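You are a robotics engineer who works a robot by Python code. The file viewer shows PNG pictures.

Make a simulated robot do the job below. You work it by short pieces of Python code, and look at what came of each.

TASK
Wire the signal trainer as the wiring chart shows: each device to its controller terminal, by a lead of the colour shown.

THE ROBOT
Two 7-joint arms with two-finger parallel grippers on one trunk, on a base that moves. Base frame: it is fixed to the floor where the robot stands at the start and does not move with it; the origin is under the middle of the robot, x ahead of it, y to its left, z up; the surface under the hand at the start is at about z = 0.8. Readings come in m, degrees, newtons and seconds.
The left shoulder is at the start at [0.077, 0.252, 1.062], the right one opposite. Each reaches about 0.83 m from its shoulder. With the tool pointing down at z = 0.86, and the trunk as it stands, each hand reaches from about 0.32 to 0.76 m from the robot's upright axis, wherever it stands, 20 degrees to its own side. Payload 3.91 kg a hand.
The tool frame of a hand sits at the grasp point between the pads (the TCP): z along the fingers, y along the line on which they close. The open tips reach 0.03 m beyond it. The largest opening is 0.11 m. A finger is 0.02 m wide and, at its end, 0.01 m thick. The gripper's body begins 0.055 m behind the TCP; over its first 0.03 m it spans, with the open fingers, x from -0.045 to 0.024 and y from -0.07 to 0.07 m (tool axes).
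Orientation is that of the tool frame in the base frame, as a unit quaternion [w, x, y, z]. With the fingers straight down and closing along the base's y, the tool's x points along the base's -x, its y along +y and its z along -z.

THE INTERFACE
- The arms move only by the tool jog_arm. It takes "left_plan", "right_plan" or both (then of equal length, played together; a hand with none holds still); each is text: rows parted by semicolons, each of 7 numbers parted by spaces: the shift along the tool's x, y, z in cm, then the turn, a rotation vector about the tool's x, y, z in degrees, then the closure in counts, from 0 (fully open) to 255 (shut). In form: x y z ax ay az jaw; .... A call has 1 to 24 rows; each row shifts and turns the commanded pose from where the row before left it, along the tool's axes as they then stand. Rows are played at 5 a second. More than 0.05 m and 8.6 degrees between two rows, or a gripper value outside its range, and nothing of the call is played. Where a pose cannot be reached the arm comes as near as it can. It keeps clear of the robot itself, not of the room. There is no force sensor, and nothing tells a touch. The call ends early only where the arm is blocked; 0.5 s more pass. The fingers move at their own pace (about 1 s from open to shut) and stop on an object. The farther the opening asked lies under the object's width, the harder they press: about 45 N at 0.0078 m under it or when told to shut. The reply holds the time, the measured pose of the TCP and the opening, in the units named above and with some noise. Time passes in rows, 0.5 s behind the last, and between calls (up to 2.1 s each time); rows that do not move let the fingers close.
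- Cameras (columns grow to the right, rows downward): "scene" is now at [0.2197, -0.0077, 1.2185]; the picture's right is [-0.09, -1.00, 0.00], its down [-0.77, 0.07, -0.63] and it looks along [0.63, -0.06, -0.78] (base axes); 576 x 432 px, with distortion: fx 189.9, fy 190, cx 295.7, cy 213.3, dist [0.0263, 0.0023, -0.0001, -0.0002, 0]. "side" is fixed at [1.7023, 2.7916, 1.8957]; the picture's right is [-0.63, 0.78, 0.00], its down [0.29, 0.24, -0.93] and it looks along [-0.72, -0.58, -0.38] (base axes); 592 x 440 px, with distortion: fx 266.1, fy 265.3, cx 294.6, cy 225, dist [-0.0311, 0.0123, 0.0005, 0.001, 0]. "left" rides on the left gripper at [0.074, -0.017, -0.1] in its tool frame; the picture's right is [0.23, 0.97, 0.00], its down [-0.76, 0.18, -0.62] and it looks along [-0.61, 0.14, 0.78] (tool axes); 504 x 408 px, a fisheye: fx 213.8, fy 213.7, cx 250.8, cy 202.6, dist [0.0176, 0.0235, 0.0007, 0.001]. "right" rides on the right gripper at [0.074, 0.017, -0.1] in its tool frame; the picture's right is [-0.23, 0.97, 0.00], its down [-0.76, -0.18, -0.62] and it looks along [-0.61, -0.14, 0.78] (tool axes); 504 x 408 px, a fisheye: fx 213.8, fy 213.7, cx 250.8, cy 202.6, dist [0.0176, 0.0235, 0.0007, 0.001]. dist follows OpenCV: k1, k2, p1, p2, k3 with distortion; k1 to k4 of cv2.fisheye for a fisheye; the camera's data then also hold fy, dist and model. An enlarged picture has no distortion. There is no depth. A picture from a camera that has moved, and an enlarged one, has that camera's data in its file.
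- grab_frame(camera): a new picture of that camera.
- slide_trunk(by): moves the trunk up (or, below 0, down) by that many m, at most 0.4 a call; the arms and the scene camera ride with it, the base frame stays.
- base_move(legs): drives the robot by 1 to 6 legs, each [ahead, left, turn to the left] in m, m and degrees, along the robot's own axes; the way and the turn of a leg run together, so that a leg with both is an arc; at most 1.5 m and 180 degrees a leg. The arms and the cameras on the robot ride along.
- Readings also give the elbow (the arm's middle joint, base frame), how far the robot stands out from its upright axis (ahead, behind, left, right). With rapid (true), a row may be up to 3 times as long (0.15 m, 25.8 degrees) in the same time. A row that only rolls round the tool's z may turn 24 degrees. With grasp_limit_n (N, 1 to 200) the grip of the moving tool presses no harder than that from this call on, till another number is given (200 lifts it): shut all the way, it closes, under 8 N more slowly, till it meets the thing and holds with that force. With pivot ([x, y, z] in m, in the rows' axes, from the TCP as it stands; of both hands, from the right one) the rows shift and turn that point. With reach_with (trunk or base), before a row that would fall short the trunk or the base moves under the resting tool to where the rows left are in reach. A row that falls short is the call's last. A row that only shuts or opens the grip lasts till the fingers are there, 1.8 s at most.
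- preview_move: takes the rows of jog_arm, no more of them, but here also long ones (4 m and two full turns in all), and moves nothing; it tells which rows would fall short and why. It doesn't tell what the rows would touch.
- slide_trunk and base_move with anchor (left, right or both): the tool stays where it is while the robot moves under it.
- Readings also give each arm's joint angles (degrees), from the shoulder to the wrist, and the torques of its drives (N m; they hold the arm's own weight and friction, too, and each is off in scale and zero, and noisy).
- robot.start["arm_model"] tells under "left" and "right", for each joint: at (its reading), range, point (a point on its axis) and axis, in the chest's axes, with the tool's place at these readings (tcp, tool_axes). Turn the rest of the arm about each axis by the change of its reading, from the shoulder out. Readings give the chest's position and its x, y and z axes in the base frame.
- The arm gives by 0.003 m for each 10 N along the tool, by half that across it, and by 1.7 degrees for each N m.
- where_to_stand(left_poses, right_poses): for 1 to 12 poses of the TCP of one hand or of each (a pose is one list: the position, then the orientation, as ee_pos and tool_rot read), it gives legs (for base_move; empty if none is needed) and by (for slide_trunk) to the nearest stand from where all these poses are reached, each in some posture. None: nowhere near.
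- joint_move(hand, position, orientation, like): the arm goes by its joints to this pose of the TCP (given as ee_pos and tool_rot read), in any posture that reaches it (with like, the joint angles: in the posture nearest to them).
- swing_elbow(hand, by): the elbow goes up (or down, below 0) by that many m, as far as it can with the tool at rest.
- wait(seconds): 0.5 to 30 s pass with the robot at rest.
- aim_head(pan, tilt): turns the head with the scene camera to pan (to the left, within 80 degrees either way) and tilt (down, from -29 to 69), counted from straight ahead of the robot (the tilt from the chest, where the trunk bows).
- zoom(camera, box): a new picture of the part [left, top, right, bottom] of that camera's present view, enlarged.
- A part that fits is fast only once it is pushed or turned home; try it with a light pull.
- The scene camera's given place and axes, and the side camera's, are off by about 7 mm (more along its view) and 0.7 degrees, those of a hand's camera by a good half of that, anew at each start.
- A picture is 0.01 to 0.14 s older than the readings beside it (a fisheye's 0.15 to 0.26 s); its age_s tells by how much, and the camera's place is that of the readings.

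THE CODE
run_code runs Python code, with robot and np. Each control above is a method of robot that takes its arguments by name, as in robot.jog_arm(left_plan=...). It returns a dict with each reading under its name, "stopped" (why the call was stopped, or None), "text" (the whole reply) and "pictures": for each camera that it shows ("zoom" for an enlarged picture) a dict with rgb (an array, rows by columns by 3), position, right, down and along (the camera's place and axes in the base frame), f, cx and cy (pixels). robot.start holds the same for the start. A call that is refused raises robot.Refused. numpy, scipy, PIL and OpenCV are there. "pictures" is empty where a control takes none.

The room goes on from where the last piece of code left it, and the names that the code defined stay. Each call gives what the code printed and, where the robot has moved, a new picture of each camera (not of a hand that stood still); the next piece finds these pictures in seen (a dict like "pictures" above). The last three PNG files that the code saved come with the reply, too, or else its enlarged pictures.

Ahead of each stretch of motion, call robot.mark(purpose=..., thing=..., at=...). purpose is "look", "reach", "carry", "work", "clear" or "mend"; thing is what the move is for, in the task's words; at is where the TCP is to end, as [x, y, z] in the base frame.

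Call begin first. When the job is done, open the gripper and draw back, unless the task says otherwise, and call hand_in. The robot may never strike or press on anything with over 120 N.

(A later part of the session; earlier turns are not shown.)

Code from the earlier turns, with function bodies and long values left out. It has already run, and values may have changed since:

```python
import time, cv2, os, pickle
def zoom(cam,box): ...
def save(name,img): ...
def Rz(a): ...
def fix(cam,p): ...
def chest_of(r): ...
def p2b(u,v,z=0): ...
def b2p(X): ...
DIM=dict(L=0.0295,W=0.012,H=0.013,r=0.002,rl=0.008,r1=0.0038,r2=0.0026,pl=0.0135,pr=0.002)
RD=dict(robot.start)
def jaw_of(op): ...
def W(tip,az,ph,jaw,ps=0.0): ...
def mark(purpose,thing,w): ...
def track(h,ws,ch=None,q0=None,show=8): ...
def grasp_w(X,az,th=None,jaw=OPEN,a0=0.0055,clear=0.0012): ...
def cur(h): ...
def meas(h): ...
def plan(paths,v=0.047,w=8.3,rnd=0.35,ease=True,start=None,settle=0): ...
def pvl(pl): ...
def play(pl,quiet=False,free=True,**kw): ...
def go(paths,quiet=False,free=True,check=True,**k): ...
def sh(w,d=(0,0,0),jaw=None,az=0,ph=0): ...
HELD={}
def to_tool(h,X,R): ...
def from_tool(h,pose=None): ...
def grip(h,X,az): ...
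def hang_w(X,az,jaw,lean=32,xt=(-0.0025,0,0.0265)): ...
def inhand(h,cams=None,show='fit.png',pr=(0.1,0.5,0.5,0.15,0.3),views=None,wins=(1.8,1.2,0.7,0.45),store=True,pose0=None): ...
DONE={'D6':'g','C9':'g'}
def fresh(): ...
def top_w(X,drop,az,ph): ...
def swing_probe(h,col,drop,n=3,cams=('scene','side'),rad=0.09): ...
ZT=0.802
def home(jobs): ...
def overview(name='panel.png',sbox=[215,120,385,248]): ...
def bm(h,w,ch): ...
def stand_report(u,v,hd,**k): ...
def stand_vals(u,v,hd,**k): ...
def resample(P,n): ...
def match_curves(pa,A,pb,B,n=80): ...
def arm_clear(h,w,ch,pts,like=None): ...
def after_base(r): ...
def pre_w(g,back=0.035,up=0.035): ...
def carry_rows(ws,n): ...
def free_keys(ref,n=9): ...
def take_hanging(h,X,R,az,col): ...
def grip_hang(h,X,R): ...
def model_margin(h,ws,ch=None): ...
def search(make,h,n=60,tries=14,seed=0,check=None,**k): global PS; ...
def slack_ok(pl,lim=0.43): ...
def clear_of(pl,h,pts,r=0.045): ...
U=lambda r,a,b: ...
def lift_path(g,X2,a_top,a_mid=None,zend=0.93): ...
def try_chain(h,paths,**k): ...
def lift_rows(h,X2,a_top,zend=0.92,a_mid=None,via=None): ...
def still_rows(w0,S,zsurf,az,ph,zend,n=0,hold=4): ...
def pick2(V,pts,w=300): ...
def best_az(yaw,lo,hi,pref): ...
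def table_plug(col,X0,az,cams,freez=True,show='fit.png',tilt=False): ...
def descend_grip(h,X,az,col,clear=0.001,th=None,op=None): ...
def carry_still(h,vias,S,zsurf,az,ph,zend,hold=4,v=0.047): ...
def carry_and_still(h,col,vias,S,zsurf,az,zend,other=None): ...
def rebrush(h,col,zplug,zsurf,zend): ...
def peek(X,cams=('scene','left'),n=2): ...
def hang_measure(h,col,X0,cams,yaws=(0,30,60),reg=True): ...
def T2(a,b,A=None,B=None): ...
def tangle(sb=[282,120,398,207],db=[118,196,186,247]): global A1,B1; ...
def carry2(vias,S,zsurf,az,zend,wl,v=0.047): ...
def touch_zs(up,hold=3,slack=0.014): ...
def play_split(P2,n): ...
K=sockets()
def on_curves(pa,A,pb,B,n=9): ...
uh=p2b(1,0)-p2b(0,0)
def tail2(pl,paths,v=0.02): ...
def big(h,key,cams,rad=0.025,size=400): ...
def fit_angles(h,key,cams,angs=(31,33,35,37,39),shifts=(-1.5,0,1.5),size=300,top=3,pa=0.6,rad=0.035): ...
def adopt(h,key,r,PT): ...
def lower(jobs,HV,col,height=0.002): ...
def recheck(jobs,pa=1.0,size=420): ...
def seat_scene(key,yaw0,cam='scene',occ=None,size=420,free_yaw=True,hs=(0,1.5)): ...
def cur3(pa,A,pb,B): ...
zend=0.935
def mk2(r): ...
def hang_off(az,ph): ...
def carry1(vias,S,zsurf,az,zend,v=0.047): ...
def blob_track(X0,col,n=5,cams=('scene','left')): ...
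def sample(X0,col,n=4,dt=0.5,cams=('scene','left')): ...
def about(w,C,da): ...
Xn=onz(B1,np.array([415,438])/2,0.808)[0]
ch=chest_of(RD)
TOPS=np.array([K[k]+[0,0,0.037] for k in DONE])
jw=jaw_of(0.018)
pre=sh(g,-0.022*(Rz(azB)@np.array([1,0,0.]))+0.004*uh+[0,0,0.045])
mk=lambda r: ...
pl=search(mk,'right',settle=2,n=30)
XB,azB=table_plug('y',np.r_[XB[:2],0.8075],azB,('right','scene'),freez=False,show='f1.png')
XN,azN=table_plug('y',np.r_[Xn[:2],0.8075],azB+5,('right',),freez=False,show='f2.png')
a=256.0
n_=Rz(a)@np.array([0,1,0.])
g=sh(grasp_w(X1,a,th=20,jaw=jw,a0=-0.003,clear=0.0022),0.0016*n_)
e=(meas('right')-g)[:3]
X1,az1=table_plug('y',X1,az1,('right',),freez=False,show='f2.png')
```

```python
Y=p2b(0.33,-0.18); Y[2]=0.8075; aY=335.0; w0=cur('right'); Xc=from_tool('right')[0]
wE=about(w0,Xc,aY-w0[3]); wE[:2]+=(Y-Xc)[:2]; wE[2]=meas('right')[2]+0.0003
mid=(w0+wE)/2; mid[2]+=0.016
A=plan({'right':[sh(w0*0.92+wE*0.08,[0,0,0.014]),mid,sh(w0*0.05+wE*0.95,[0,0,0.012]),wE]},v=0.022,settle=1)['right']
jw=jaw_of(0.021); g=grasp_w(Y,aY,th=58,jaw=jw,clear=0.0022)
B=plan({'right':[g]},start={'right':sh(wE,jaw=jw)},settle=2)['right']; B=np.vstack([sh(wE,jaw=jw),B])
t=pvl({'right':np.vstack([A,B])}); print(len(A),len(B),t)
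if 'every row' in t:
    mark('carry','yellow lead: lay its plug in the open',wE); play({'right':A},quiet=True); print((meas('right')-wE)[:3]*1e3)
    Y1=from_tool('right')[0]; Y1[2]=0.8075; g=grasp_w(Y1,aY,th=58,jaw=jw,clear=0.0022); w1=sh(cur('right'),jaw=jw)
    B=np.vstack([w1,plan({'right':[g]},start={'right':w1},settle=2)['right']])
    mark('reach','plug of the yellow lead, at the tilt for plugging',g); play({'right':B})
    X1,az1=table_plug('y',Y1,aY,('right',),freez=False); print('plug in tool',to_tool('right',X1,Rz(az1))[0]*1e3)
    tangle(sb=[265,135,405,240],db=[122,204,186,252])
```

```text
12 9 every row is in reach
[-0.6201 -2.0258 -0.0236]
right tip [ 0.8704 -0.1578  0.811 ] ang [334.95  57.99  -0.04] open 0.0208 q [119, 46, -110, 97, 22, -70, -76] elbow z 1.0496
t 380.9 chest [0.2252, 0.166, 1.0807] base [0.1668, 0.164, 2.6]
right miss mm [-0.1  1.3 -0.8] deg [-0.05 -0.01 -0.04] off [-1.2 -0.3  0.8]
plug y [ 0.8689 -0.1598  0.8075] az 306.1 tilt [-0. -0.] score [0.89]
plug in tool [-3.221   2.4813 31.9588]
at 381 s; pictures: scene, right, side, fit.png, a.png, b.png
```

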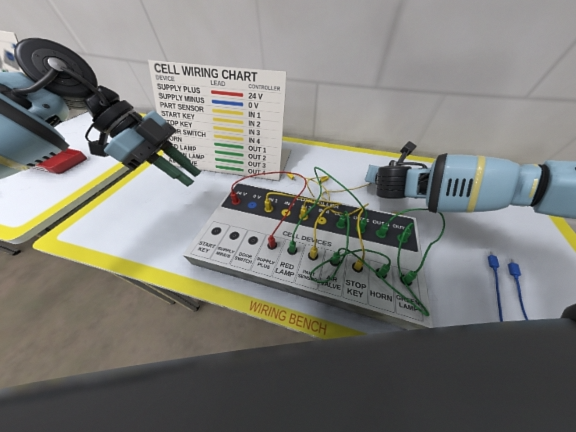

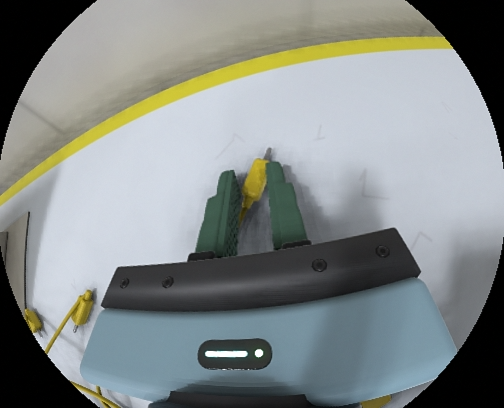

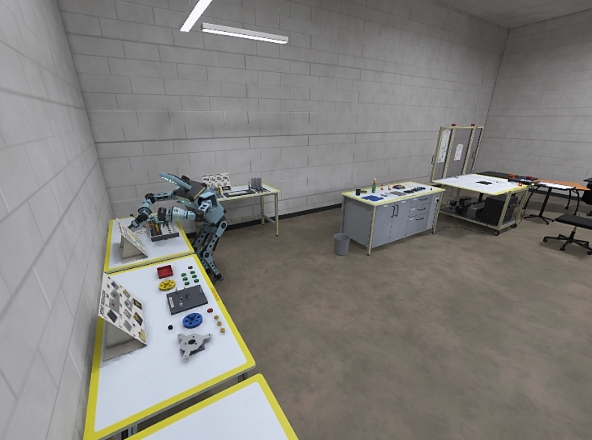

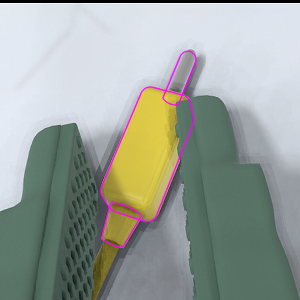

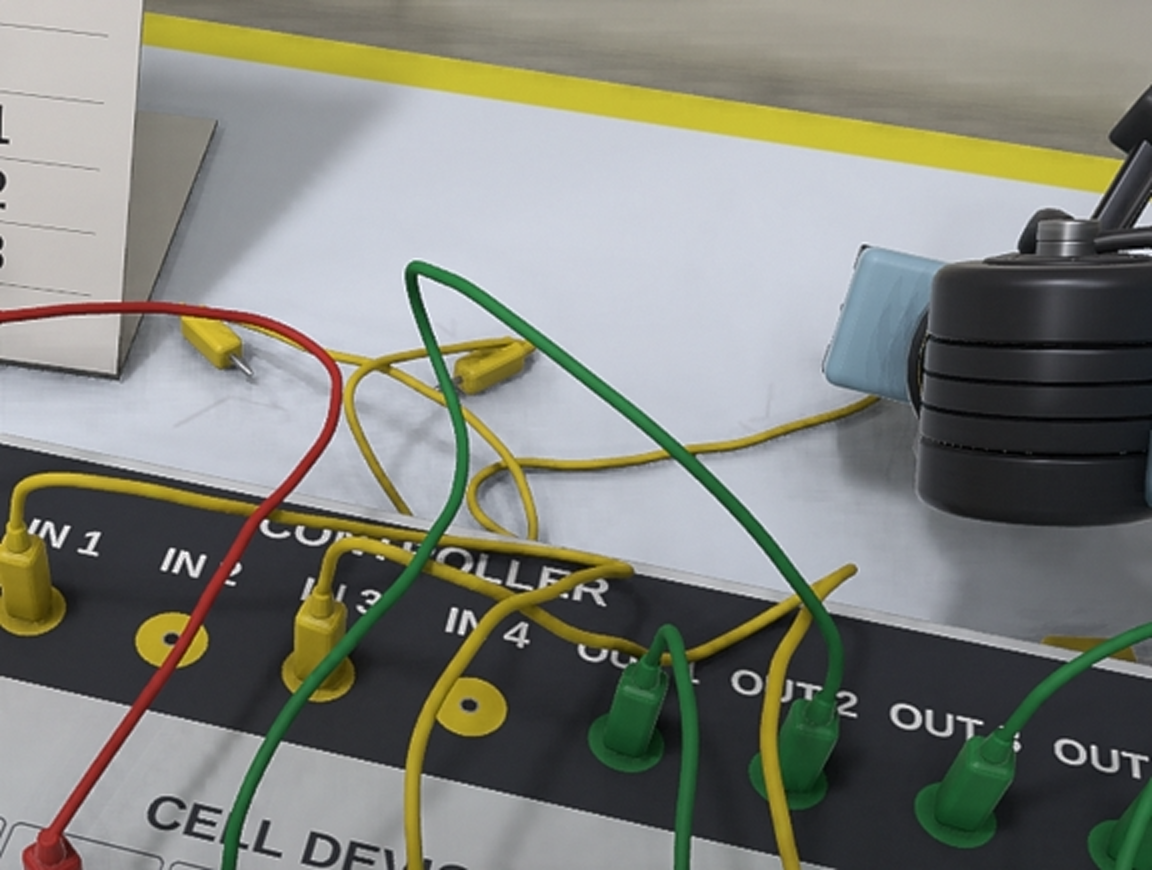

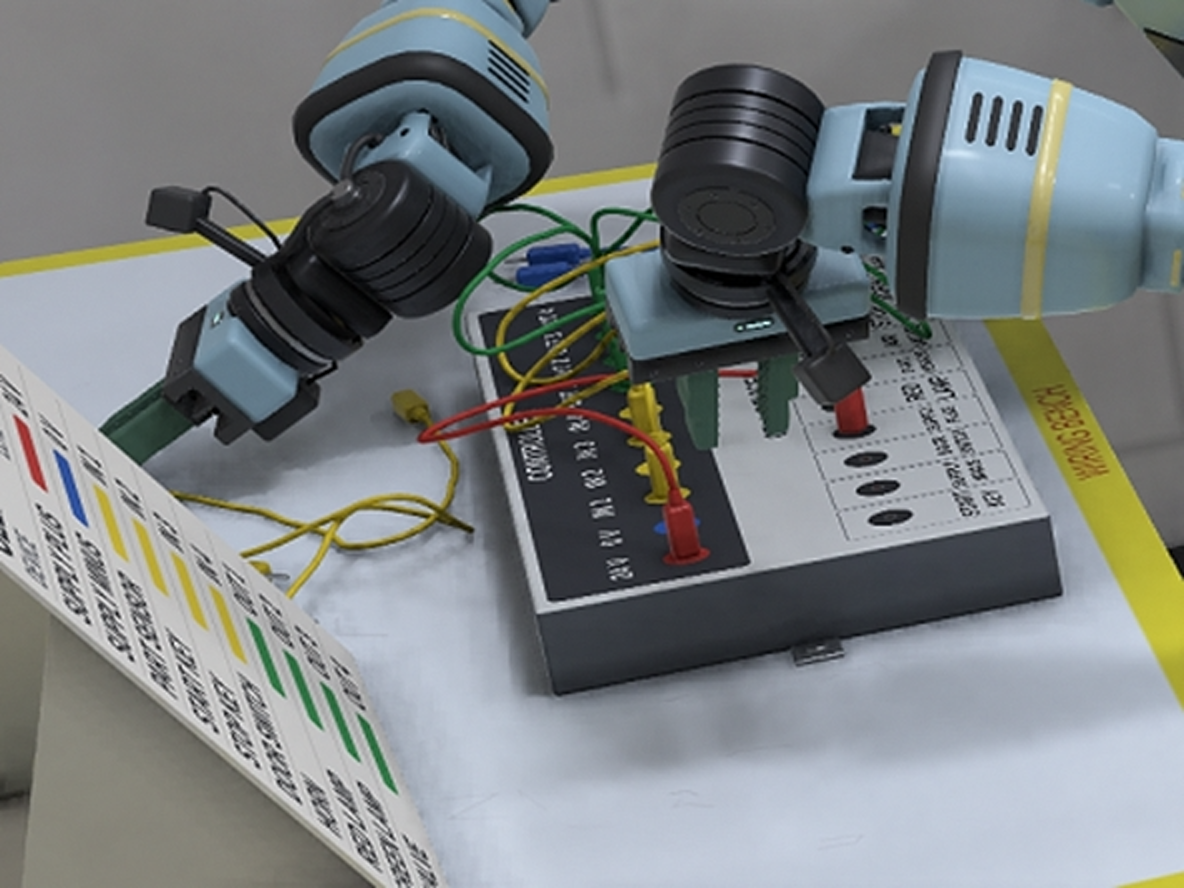

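```python
g=grasp_w(X1,312,th=58,jaw=jw,clear=0.0018); mark('reach','plug of the yellow lead, at the tilt for plugging',g)
go({'right':[g]},settle=2,quiet=True); e=(meas('right')-g)[:3]; print('miss',(e*1e3).round(1))
X1,az1=table_plug('y',X1,az1,('right',),freez=False,show='f1.png'); xt=to_tool('right',X1,Rz(az1))[0]; print('plug in tool',xt*1e3,'yaw off',az1-312)
if abs(e[2])<0.002 and abs(az1-312)<16 and np.hypot(xt[0]+0.0062,xt[2]-0.028)<0.003: grip('right',X1,312); inhand('right',cams=('right',))
```

```text
miss [ 0.8 -0.9 -1.4]
plug y [ 0.8668 -0.1588  0.8075] az 297.3 tilt [-0. -0.] score [0.9]
plug in tool [-6.7738  0.8644 24.2642] yaw off -14.73826468434811
at 383 s; pictures: scene, right, side, f1.png
```

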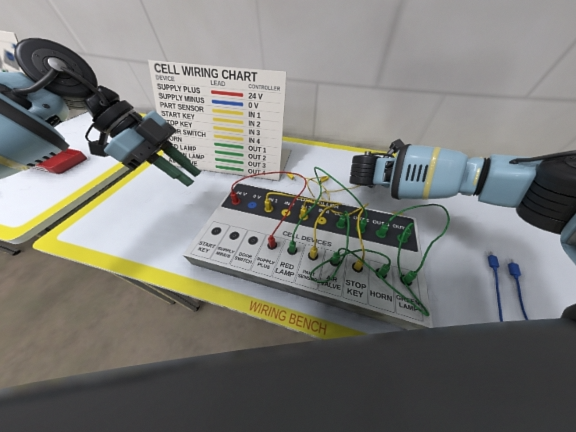

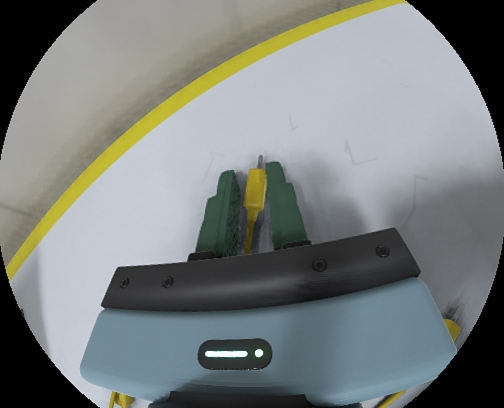

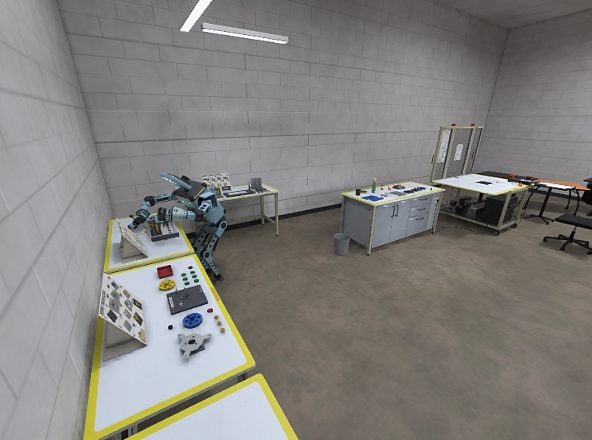

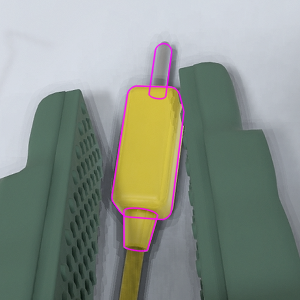

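```python
g=grasp_w(X1,308,th=58,jaw=jw,a0=0.005,clear=0.0018)
play({'right':np.array([g,g])},quiet=True); print((meas('right')-g)[:3]*1e3)
grip('right',X1,308); ims,_,_=inhand('right',cams=('right',),pr=(0.1,0.5,0.5,0.3,0.3))
x,Rt=HELD['right']; print('finger corner behind front face mm',1e3*(DIM['L']/2-(np.array([0.0097,0,0.0305])-x)@Rt[:,0]))
```

```text
[-2.2076 -0.0542  0.723 ]
grip right 0.0116 plug in tool [-5.9  0.  29.8] angle 32.1
in hand right [-6.24 -0.16 29.24] angle 32.4 change [-0.69 -0.01 -0.16  0.33 -0.21] [[71, 12, 38]] err 0.11
finger corner behind front face mm 5.045060454173861
at 384 s; pictures: scene, right, side, fit.png
```

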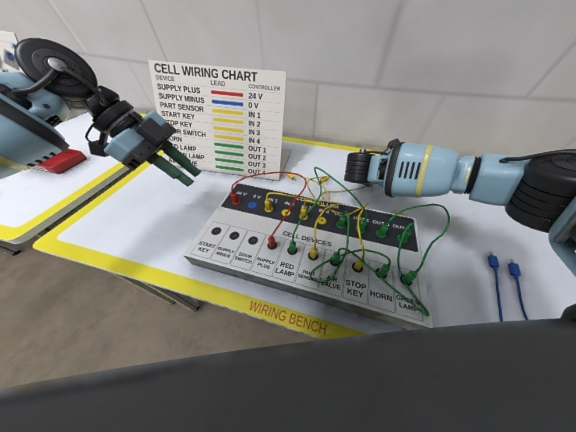

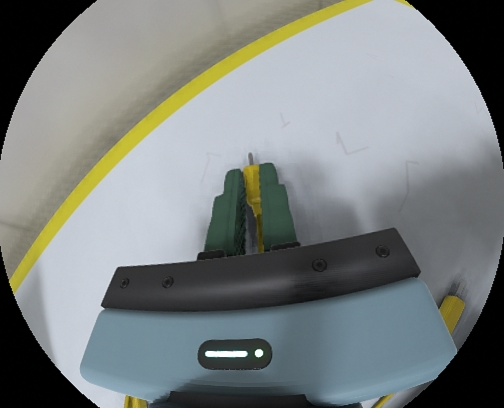

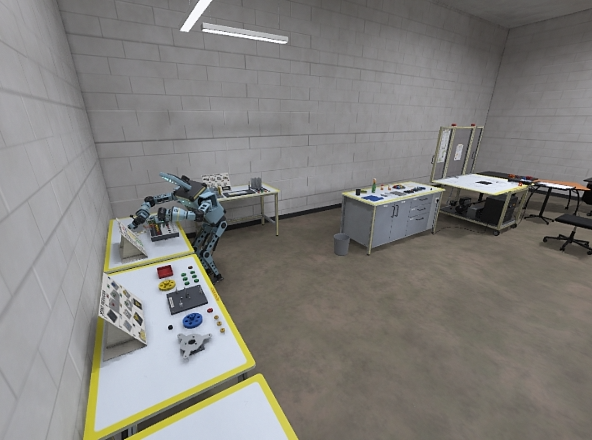

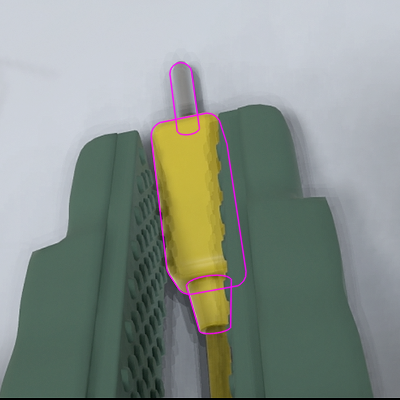

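```python
DROP=0.455; BACK=0.055; g=cur('right')
wt=top_w([0.835,-0.27,ZT+0.028],DROP+0.045,345,78)
paths=[sh(g,[0.003,-0.015,0.05],255),W([0.875,-0.235,0.98],318,66,255),W([0.885,-0.28,1.15],332,74,255),wt]
t,p=try_chain('right',paths,v=0.032); print(len(p['right']),t,model_margin('right',p['right']))
if 'every row' in t:
    mark('carry','yellow lead',wt); go({'right':paths},v=0.032,settle=2)
    tangle(sb=[290,110,470,245],db=[118,190,190,244])
```

```text
18 every row is in reach 22.10092208522066
right tip [ 0.8884 -0.2836  1.3304] ang [344.83  77.83  -0.13] open 0.0116 q [155, 52, -82, 73, 53, -64, -142] elbow z 1.1876
t 388.5 chest [0.2263, 0.1662, 1.0721] base [0.1668, 0.164, 2.6]
right miss mm [0.3 0.6 0.4] deg [-0.17 -0.17 -0.13] off [-0.   0.1  1. ]
at 390 s; pictures: scene, right, side, a.png, b.png
```

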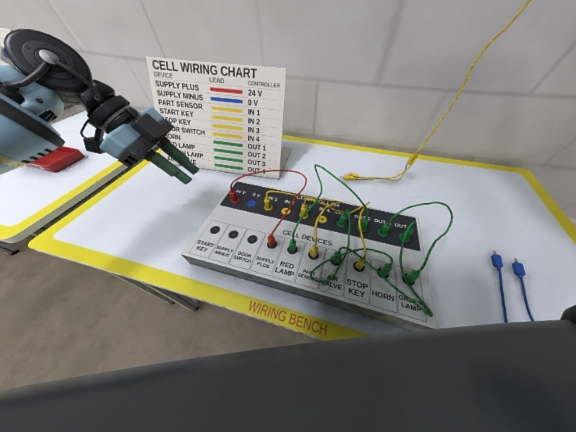

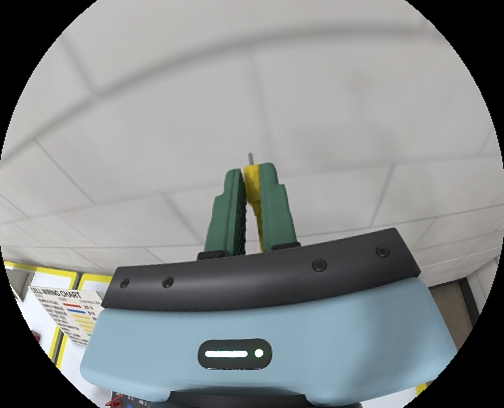

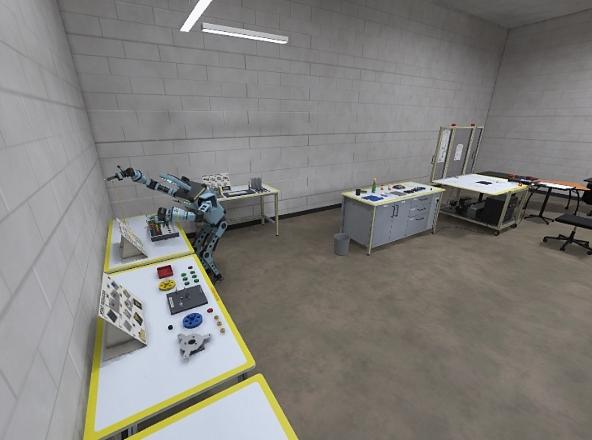

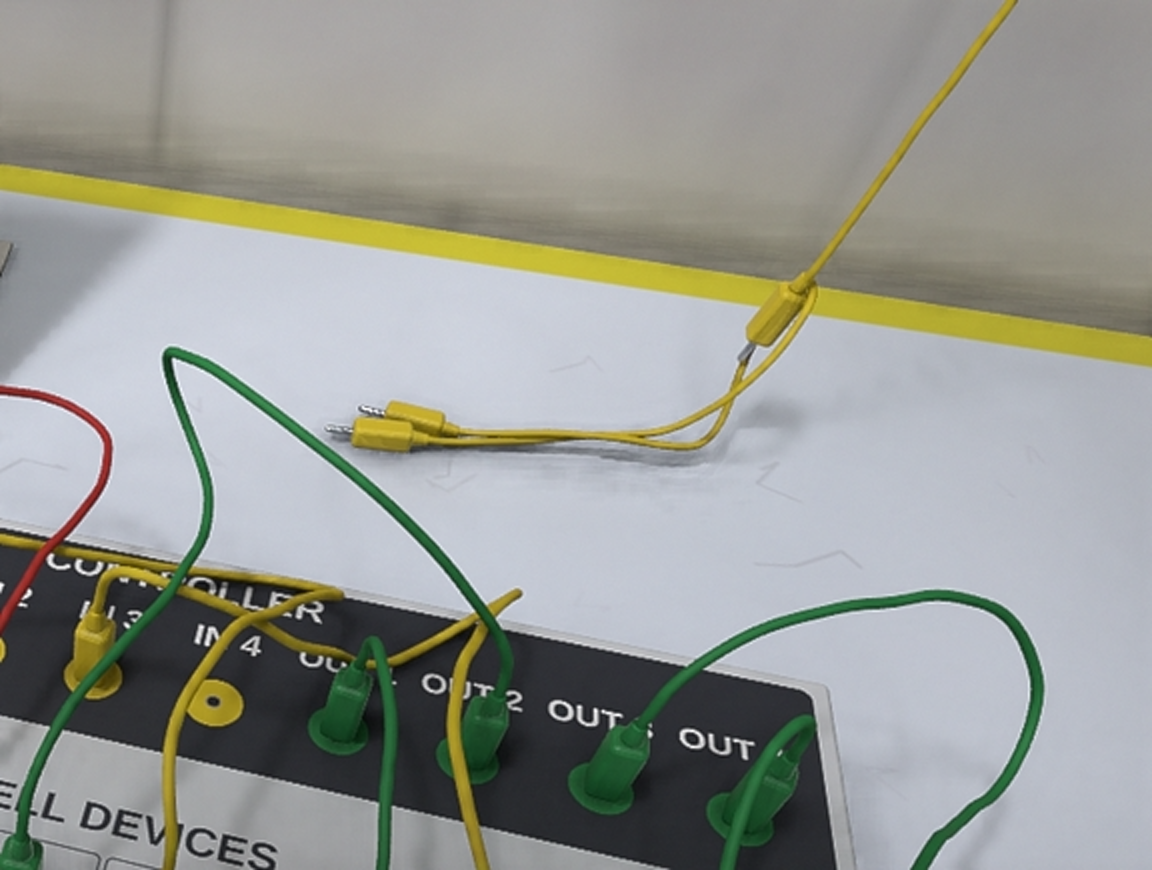

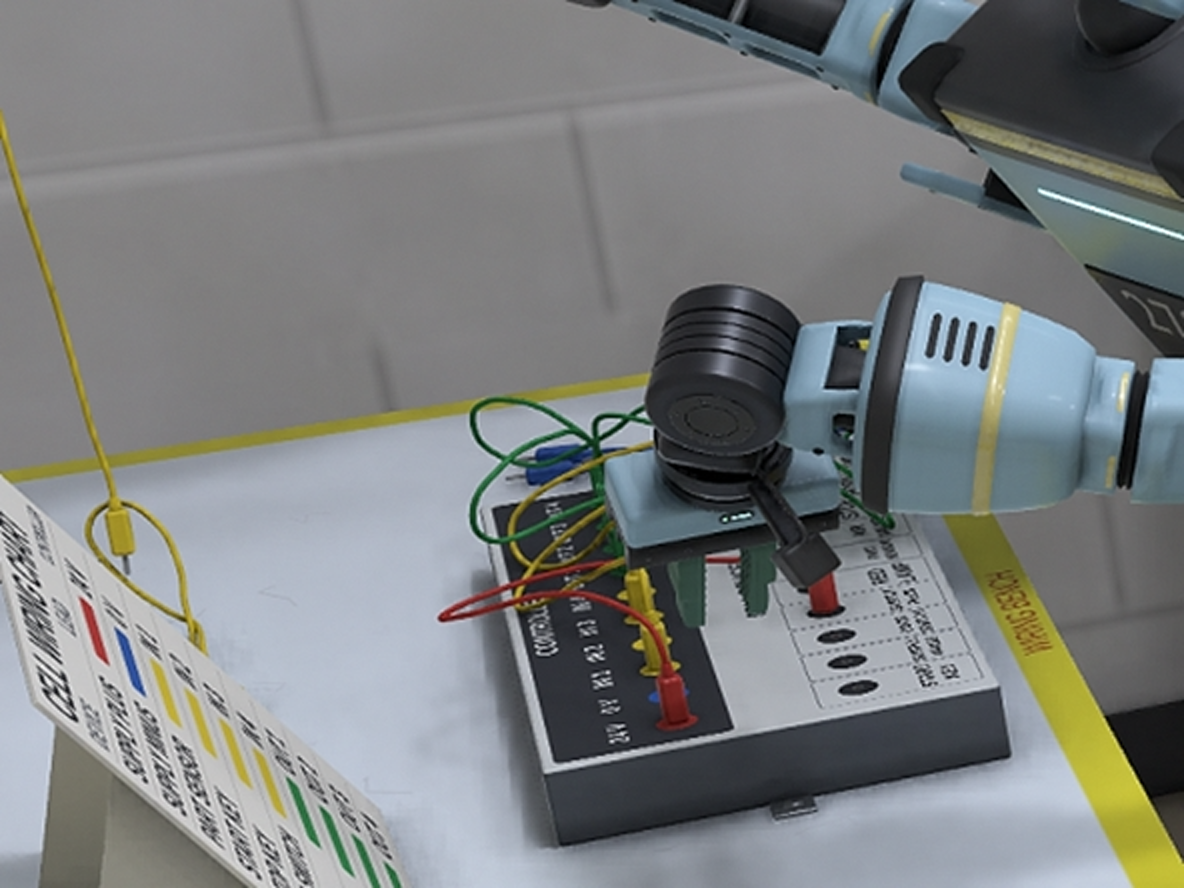

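```python
print(T2((775,312),(120,533)),T2((812,290),(108,503)))
w0=cur('right'); paths=[sh(w0,[-0.003,0.045,-0.003],az=4),sh(w0,[0.0,0.075,0.05],az=9)]
mark('carry','yellow lead',paths[-1]); go({'right':paths},v=0.016,settle=2)
tangle(sb=[290,110,470,245],db=[118,190,190,244])
```

```text
(array([ 0.8477, -0.2052,  0.8768]), [0.002256879927734821, 0.002256879927735089]) (array([ 0.8459, -0.2162,  0.8922]), [0.00021776844065896287, 0.00021776844065880455])
right tip [ 0.8889 -0.2088  1.3807] ang [354.07  77.83  -0.19] open 0.0116 q [157, 44, -78, 67, 60, -65, -149] elbow z 1.2143
t 392.7 chest [0.2264, 0.1663, 1.0721] base [0.1669, 0.164, 2.6]
right miss mm [ 0.5 -0.2  0.4] deg [ 0.25 -0.   -0.06] off [-0.5  0.4  0.6]
at 393 s; pictures: scene, right, side, a.png, b.png
```

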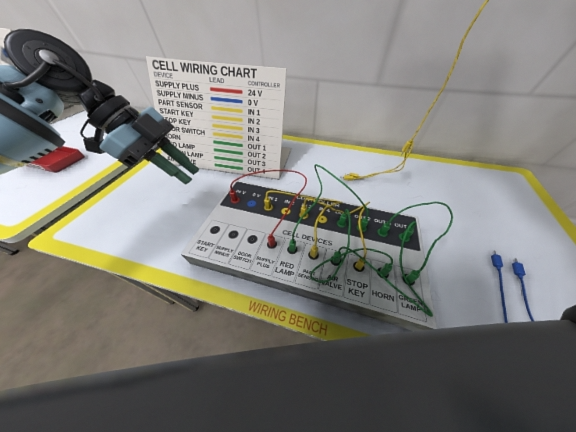

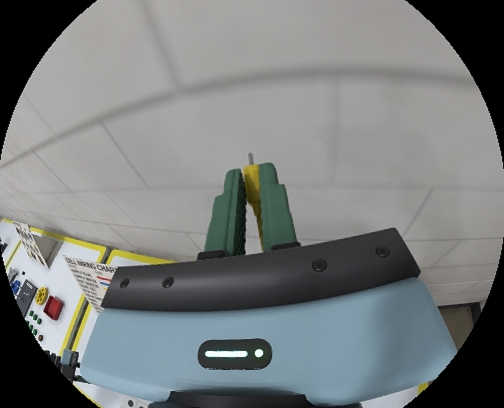

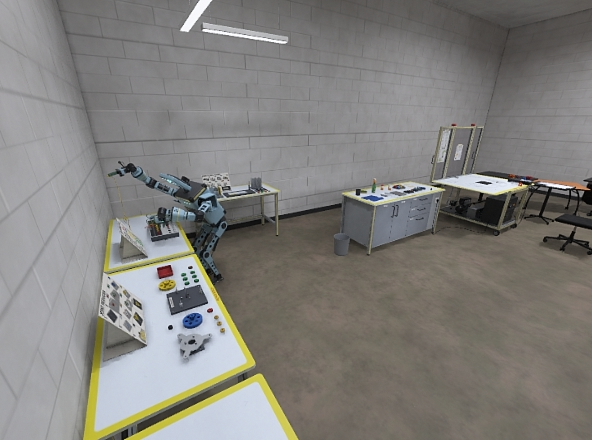

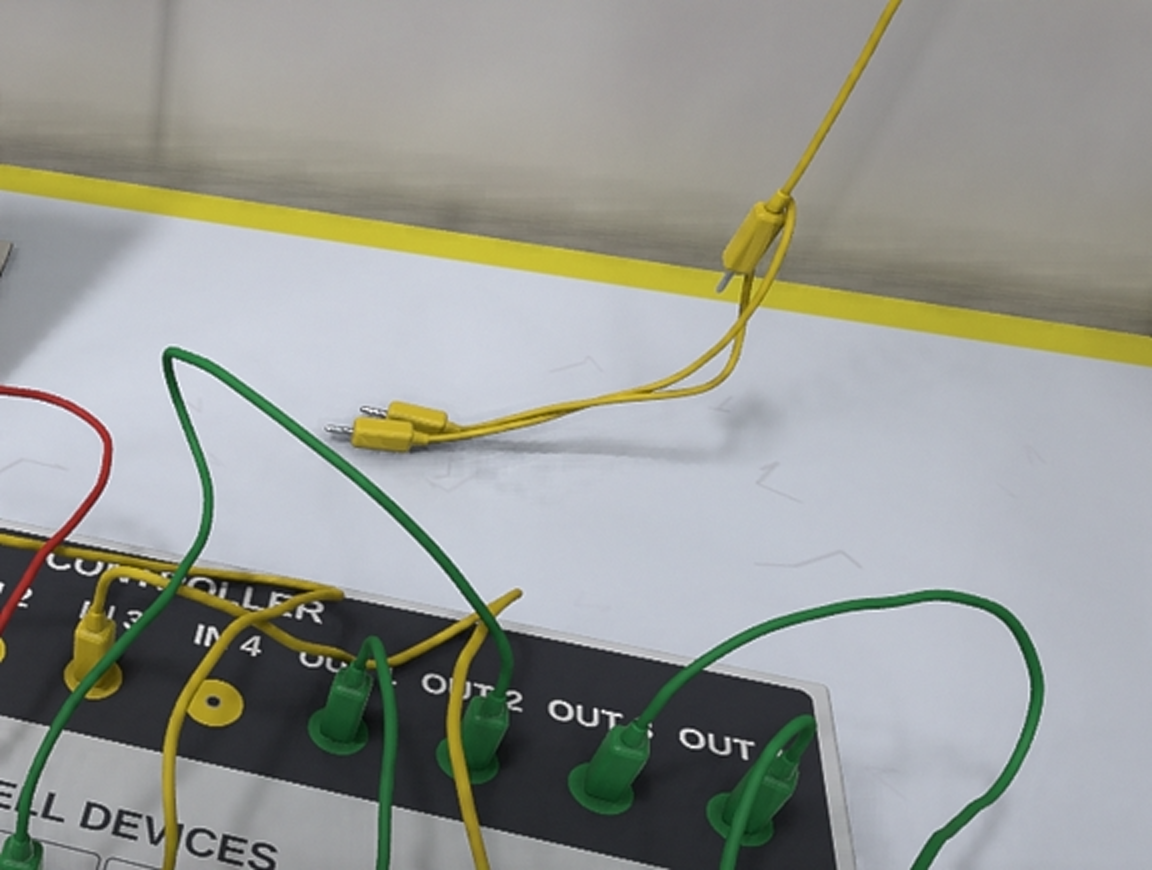

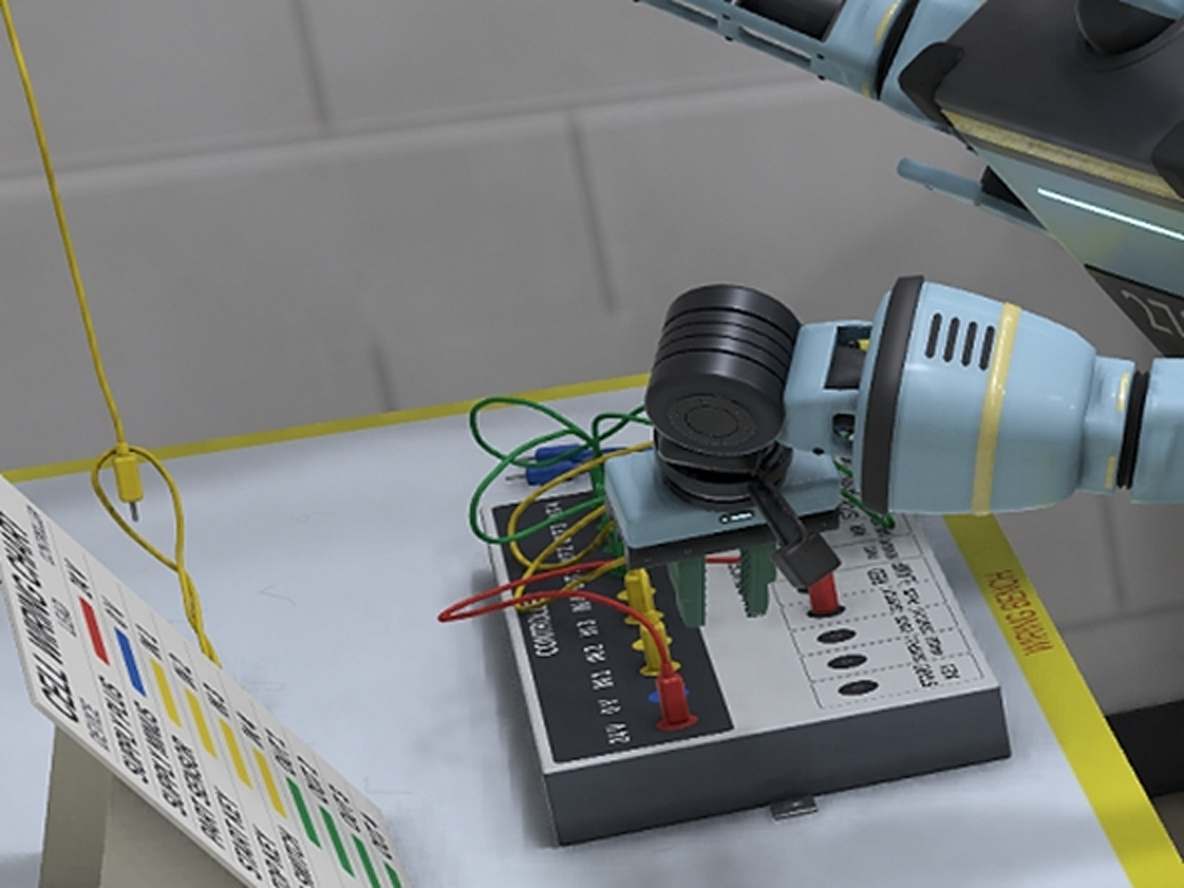

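```python
print(T2((750,240),(128,476)),meas('right'))
w0=cur('right'); paths=[sh(w0,[-0.004,0.035,-0.05],az=4),sh(w0,[-0.008,0.125,-0.058],az=10)]
mark('mend','yellow lead: shed the other lead',paths[-1]); go({'right':paths},v=0.028,settle=2)
tangle(sb=[290,110,470,245],db=[118,190,190,244])
```

```text
(array([ 0.8435, -0.1728,  0.9207]), [0.00025276585255881446, 0.0002527658525584436]) [  0.8889  -0.2088   1.3807 354.0718  77.8335  -0.1884 255.    ]
right tip [ 0.8825 -0.0833  1.3223] ang [363.92  77.9   -0.24] open 0.0116 q [151, 43, -78, 85, 57, -64, -136] elbow z 1.1972
t 395.2 chest [0.2257, 0.1665, 1.075] base [0.1668, 0.164, 2.6]
right miss mm [ 1.5  0.5 -0.5] deg [-0.15  0.07 -0.05] off [-2.  -0.2  1.1]
at 398 s; pictures: scene, right, side, a.png, b.png
```

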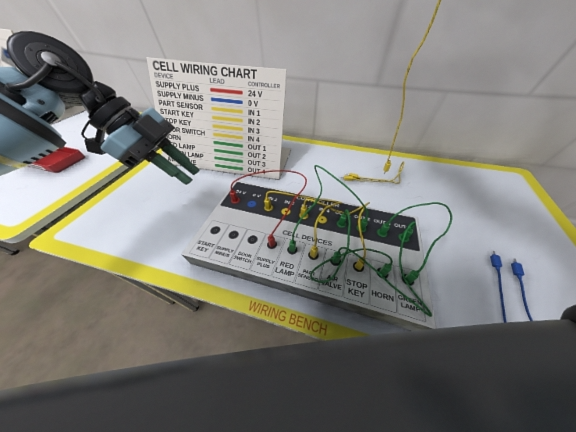

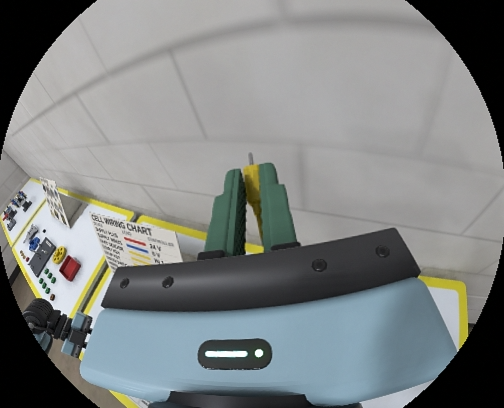

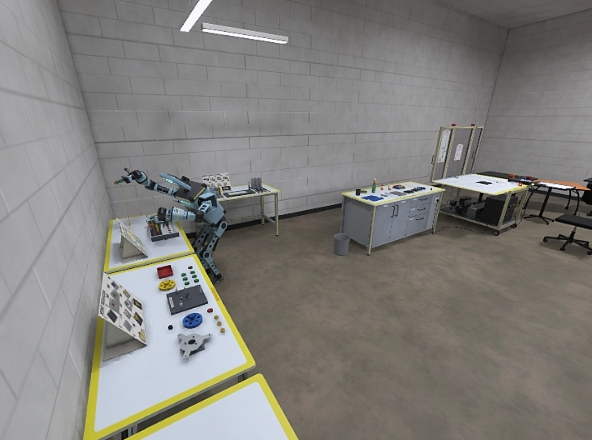

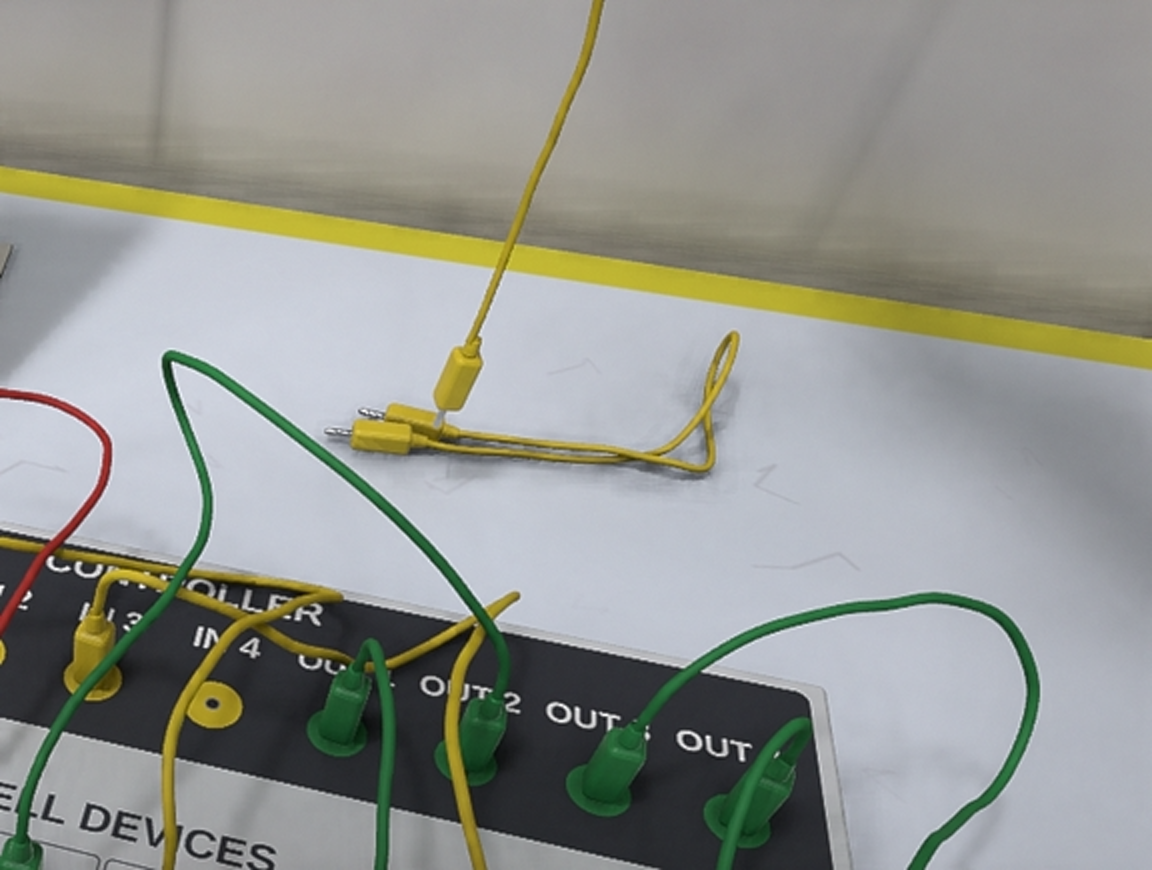

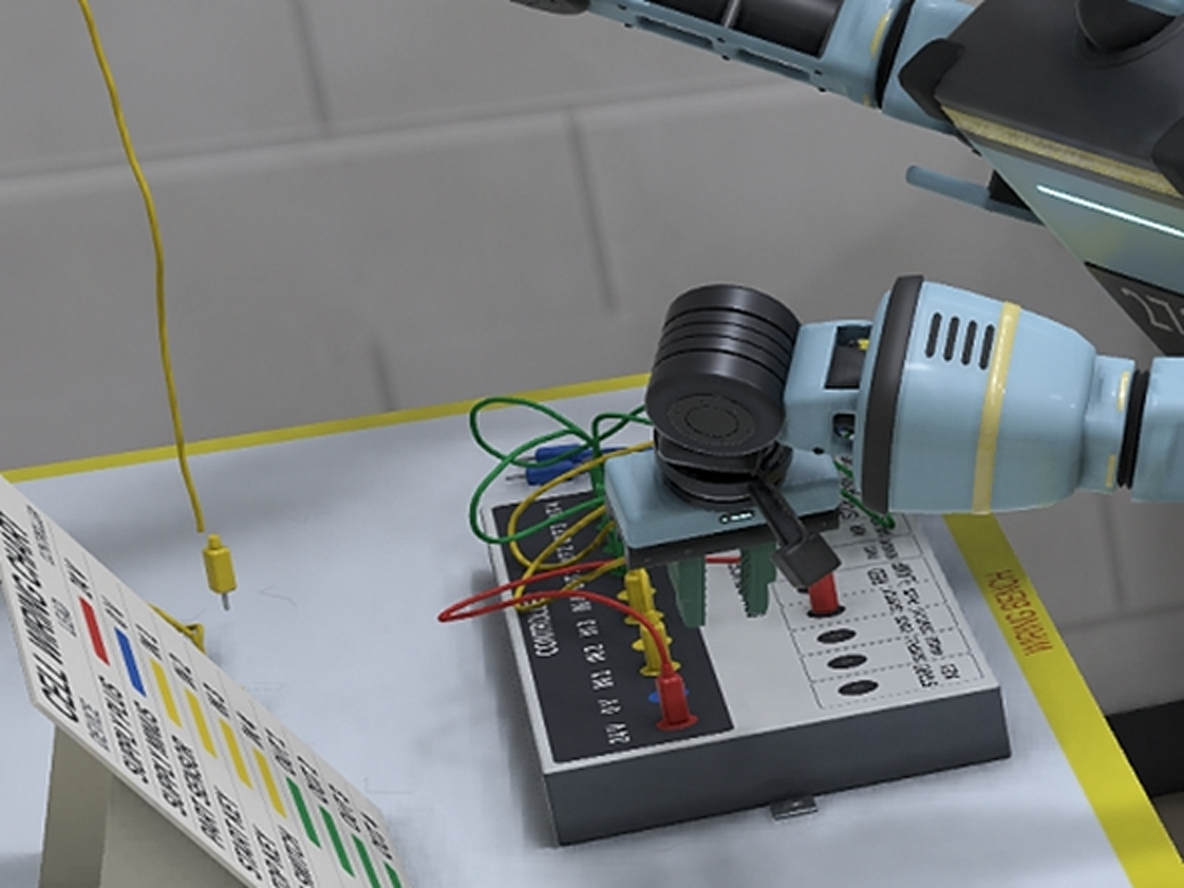

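```python
print('red apex',T2((100,425),(442,617)),'green apex',T2((172,355),(490,568)))
Xs=swing_probe('right','y',0.457,n=4)
DROP=0.457; BACK=0.052
Hh=p2b(-0.005,0.185); Hh[2]=0.8508
wait_l=sh(hang_w(np.array([Hh[0],Hh[1],zend]),72,jaw_of(0.036)),0.085*(Rz(72)@np.array([1,0,0.])))
for at in (420,428):
    vias=[top_w([0.84,0.02,0.985],DROP,378,78),top_w([0.80,0.25,0.995],DROP,402,78),top_w([0.70,0.315,0.975],DROP,at-3,78)]
    P2,nA=carry2(vias,Hh,0.8508,at,zend,[wait_l]); t=pvl(P2); print(at,len(P2['right']),nA,t[:200])
print(P2['right'][:nA,:5].round(3))
```

```text
red apex (array([0.7822, 0.1186, 0.8821]), [0.00046436764962306854, 0.00046436764962276214]) green apex (array([0.7556, 0.1027, 0.9157]), [0.01922370189092944, 0.01922370189092951])
hangs at [ 0.8239 -0.0881  0.869 ] expected [ 0.8276 -0.087   0.8653] drop 0.453 scatter mm [35.4 32.9 30.7 28.1 16.1 17.1 18.2 18. ]
420 39 20 right hand would fall short: row 8 (row 8: the arm would meet the robot's body; short by 0.027 m and 3.0 degrees; another posture of the arm reaches the last pose; with reach_with the robot looks for 
428 39 20 right hand would fall short: row 8, 9, 10 (row 8: joint 7 at its end (1 is at the shoulder); short by 0.042 m and 6.0 degrees; another posture of the arm reaches the last pose; with reach_with the rob
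[[  0.883  -0.081   1.325 364.23   77.902]
 [  0.883  -0.073   1.333 365.15   77.909]
 [  0.884  -0.06    1.346 366.683  77.919]
 [  0.885  -0.042   1.364 368.829  77.935]
 [  0.886  -0.018   1.387 371.598  77.954]
 [  0.886   0.015   1.411 375.254  77.974]
 [  0.882   0.055   1.429 379.494  77.988]
 [  0.876   0.097   1.44  383.788  77.996]
 [  0.868   0.14    1.446 388.039  78.   ]
 [  0.859   0.183   1.448 392.289  78.   ]
 [  0.846   0.226   1.449 396.972  78.   ]
 [  0.829   0.266   1.448 402.311  78.   ]
 [  0.804   0.303   1.446 408.503  78.   ]
 [  0.77    0.33    1.44  415.517  78.   ]
 [  0.737   0.349   1.427 421.789  78.   ]
 [  0.714   0.357   1.405 425.644  78.   ]
 [  0.703   0.354   1.382 426.863  78.   ]
 [  0.697   0.351   1.364 427.495  78.   ]
 [  0.693   0.35    1.354 427.874  78.   ]
 [  0.692   0.349   1.351 428.     78.   ]]
at 404 s; pictures: scene, side, sw.png
```

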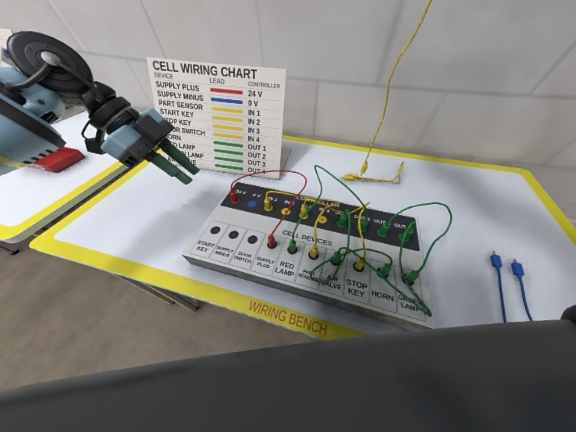

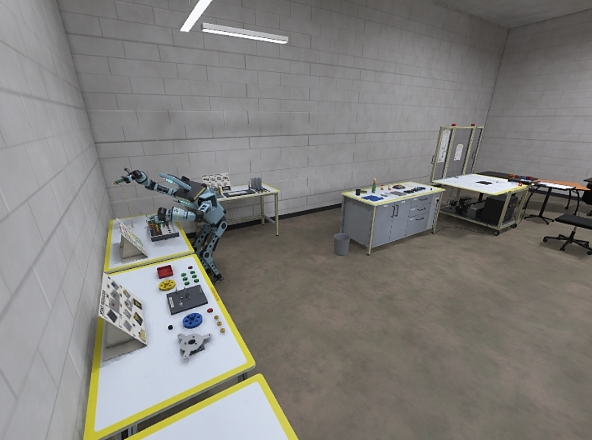

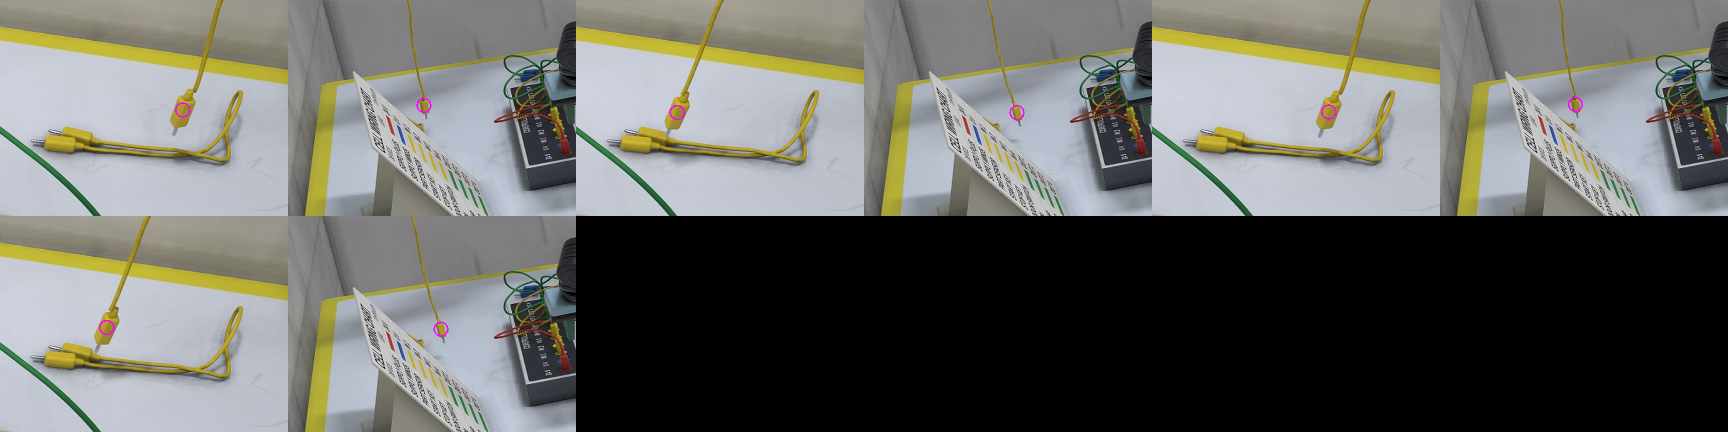

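```python
DROP=0.455; rng=np.random.default_rng(1); found=None
for i in range(25):
    at=U(rng,416,426); vias=[top_w([U(rng,.84,.87),0.03,U(rng,.94,.96)],DROP,U(rng,366,376),78),top_w([U(rng,.77,.80),U(rng,.24,.27),U(rng,.968,.975)],DROP,U(rng,396,410),78),top_w([0.695,0.305,0.96],DROP,at-2,78)]
    P2,nA=carry2(vias,Hh,0.8508,at,zend,[wait_l]); t=pvl({h:p[:nA+3] for h,p in P2.items()}); t2=pvl(P2) if 'every row' in t else ''
    print(i,round(at),t[:90],t2[:90])
    if 'every row' in t2: found=1; break
print(len(P2['right']),nA); print((P2['right'][:nA,:3]+np.array([hang_off(w[3],78) for w in P2['right'][:nA]])-[0,0,DROP+0.028]).round(3))
```

```text
0 421 every row is in reach every row is in reach
38 19
[[ 0.831 -0.084  0.841]
 [ 0.834 -0.075  0.847]
 [ 0.839 -0.061  0.856]
 [ 0.845 -0.041  0.869]
 [ 0.853 -0.015  0.885]
 [ 0.855  0.019  0.901]
 [ 0.849  0.057  0.914]
 [ 0.839  0.096  0.923]
 [ 0.826  0.133  0.929]
 [ 0.81   0.171  0.934]
 [ 0.793  0.207  0.938]
 [ 0.773  0.241  0.941]
 [ 0.747  0.271  0.94 ]
 [ 0.718  0.29   0.934]
 [ 0.695  0.301  0.919]
 [ 0.683  0.303  0.897]
 [ 0.677  0.302  0.88 ]
 [ 0.674  0.301  0.869]
 [ 0.672  0.301  0.866]]
at 407 s; pictures: scene, side
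```

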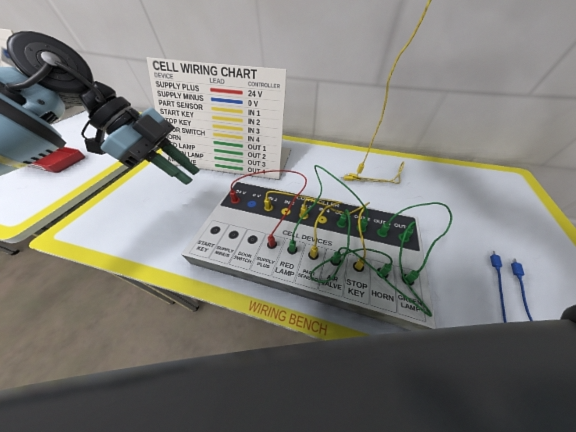

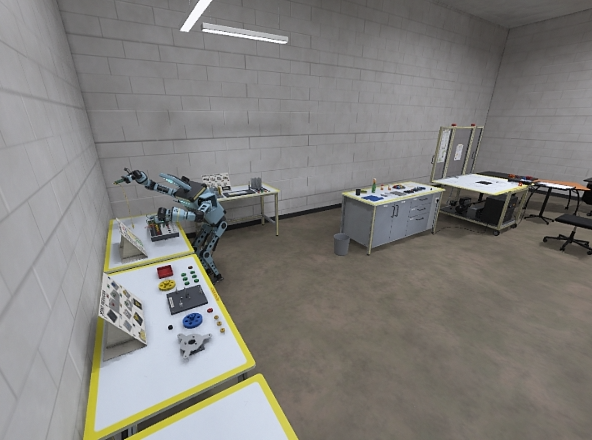

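```python
mark('carry','yellow lead',P2['right'][-1]); play_split(P2,nA+3)
seq=peek(np.array([Hh[0],Hh[1],zend]),n=3)
```

```text
right tip [0.6961 0.3463 1.389 ] ang [421.49  78.01  -0.19] open 0.0116 q [152, 5, -60, 70, 86, -53, -159] elbow z 1.2408
left tip [0.6994 0.3813 0.9301] ang [ 72.14 -32.02  -0.2 ] open 0.0356 q [115, 46, -69, 86, -66, 93, 113] elbow z 1.0427
t 417.7 chest [0.2264, 0.1663, 1.0728] base [0.1669, 0.164, 2.6]
right miss mm [-1.5 -0.2 -1. ] deg [ 0.37  0.01 -0.19] off [-0.7  0.5  0.5]
left miss mm [ 0.6 -0.5 -0.2] deg [ 0.14 -0.02 -0.2 ] off [-1.1  2.5 -0.9]
at 420 s; pictures: scene, right, left, side, sw.png
```

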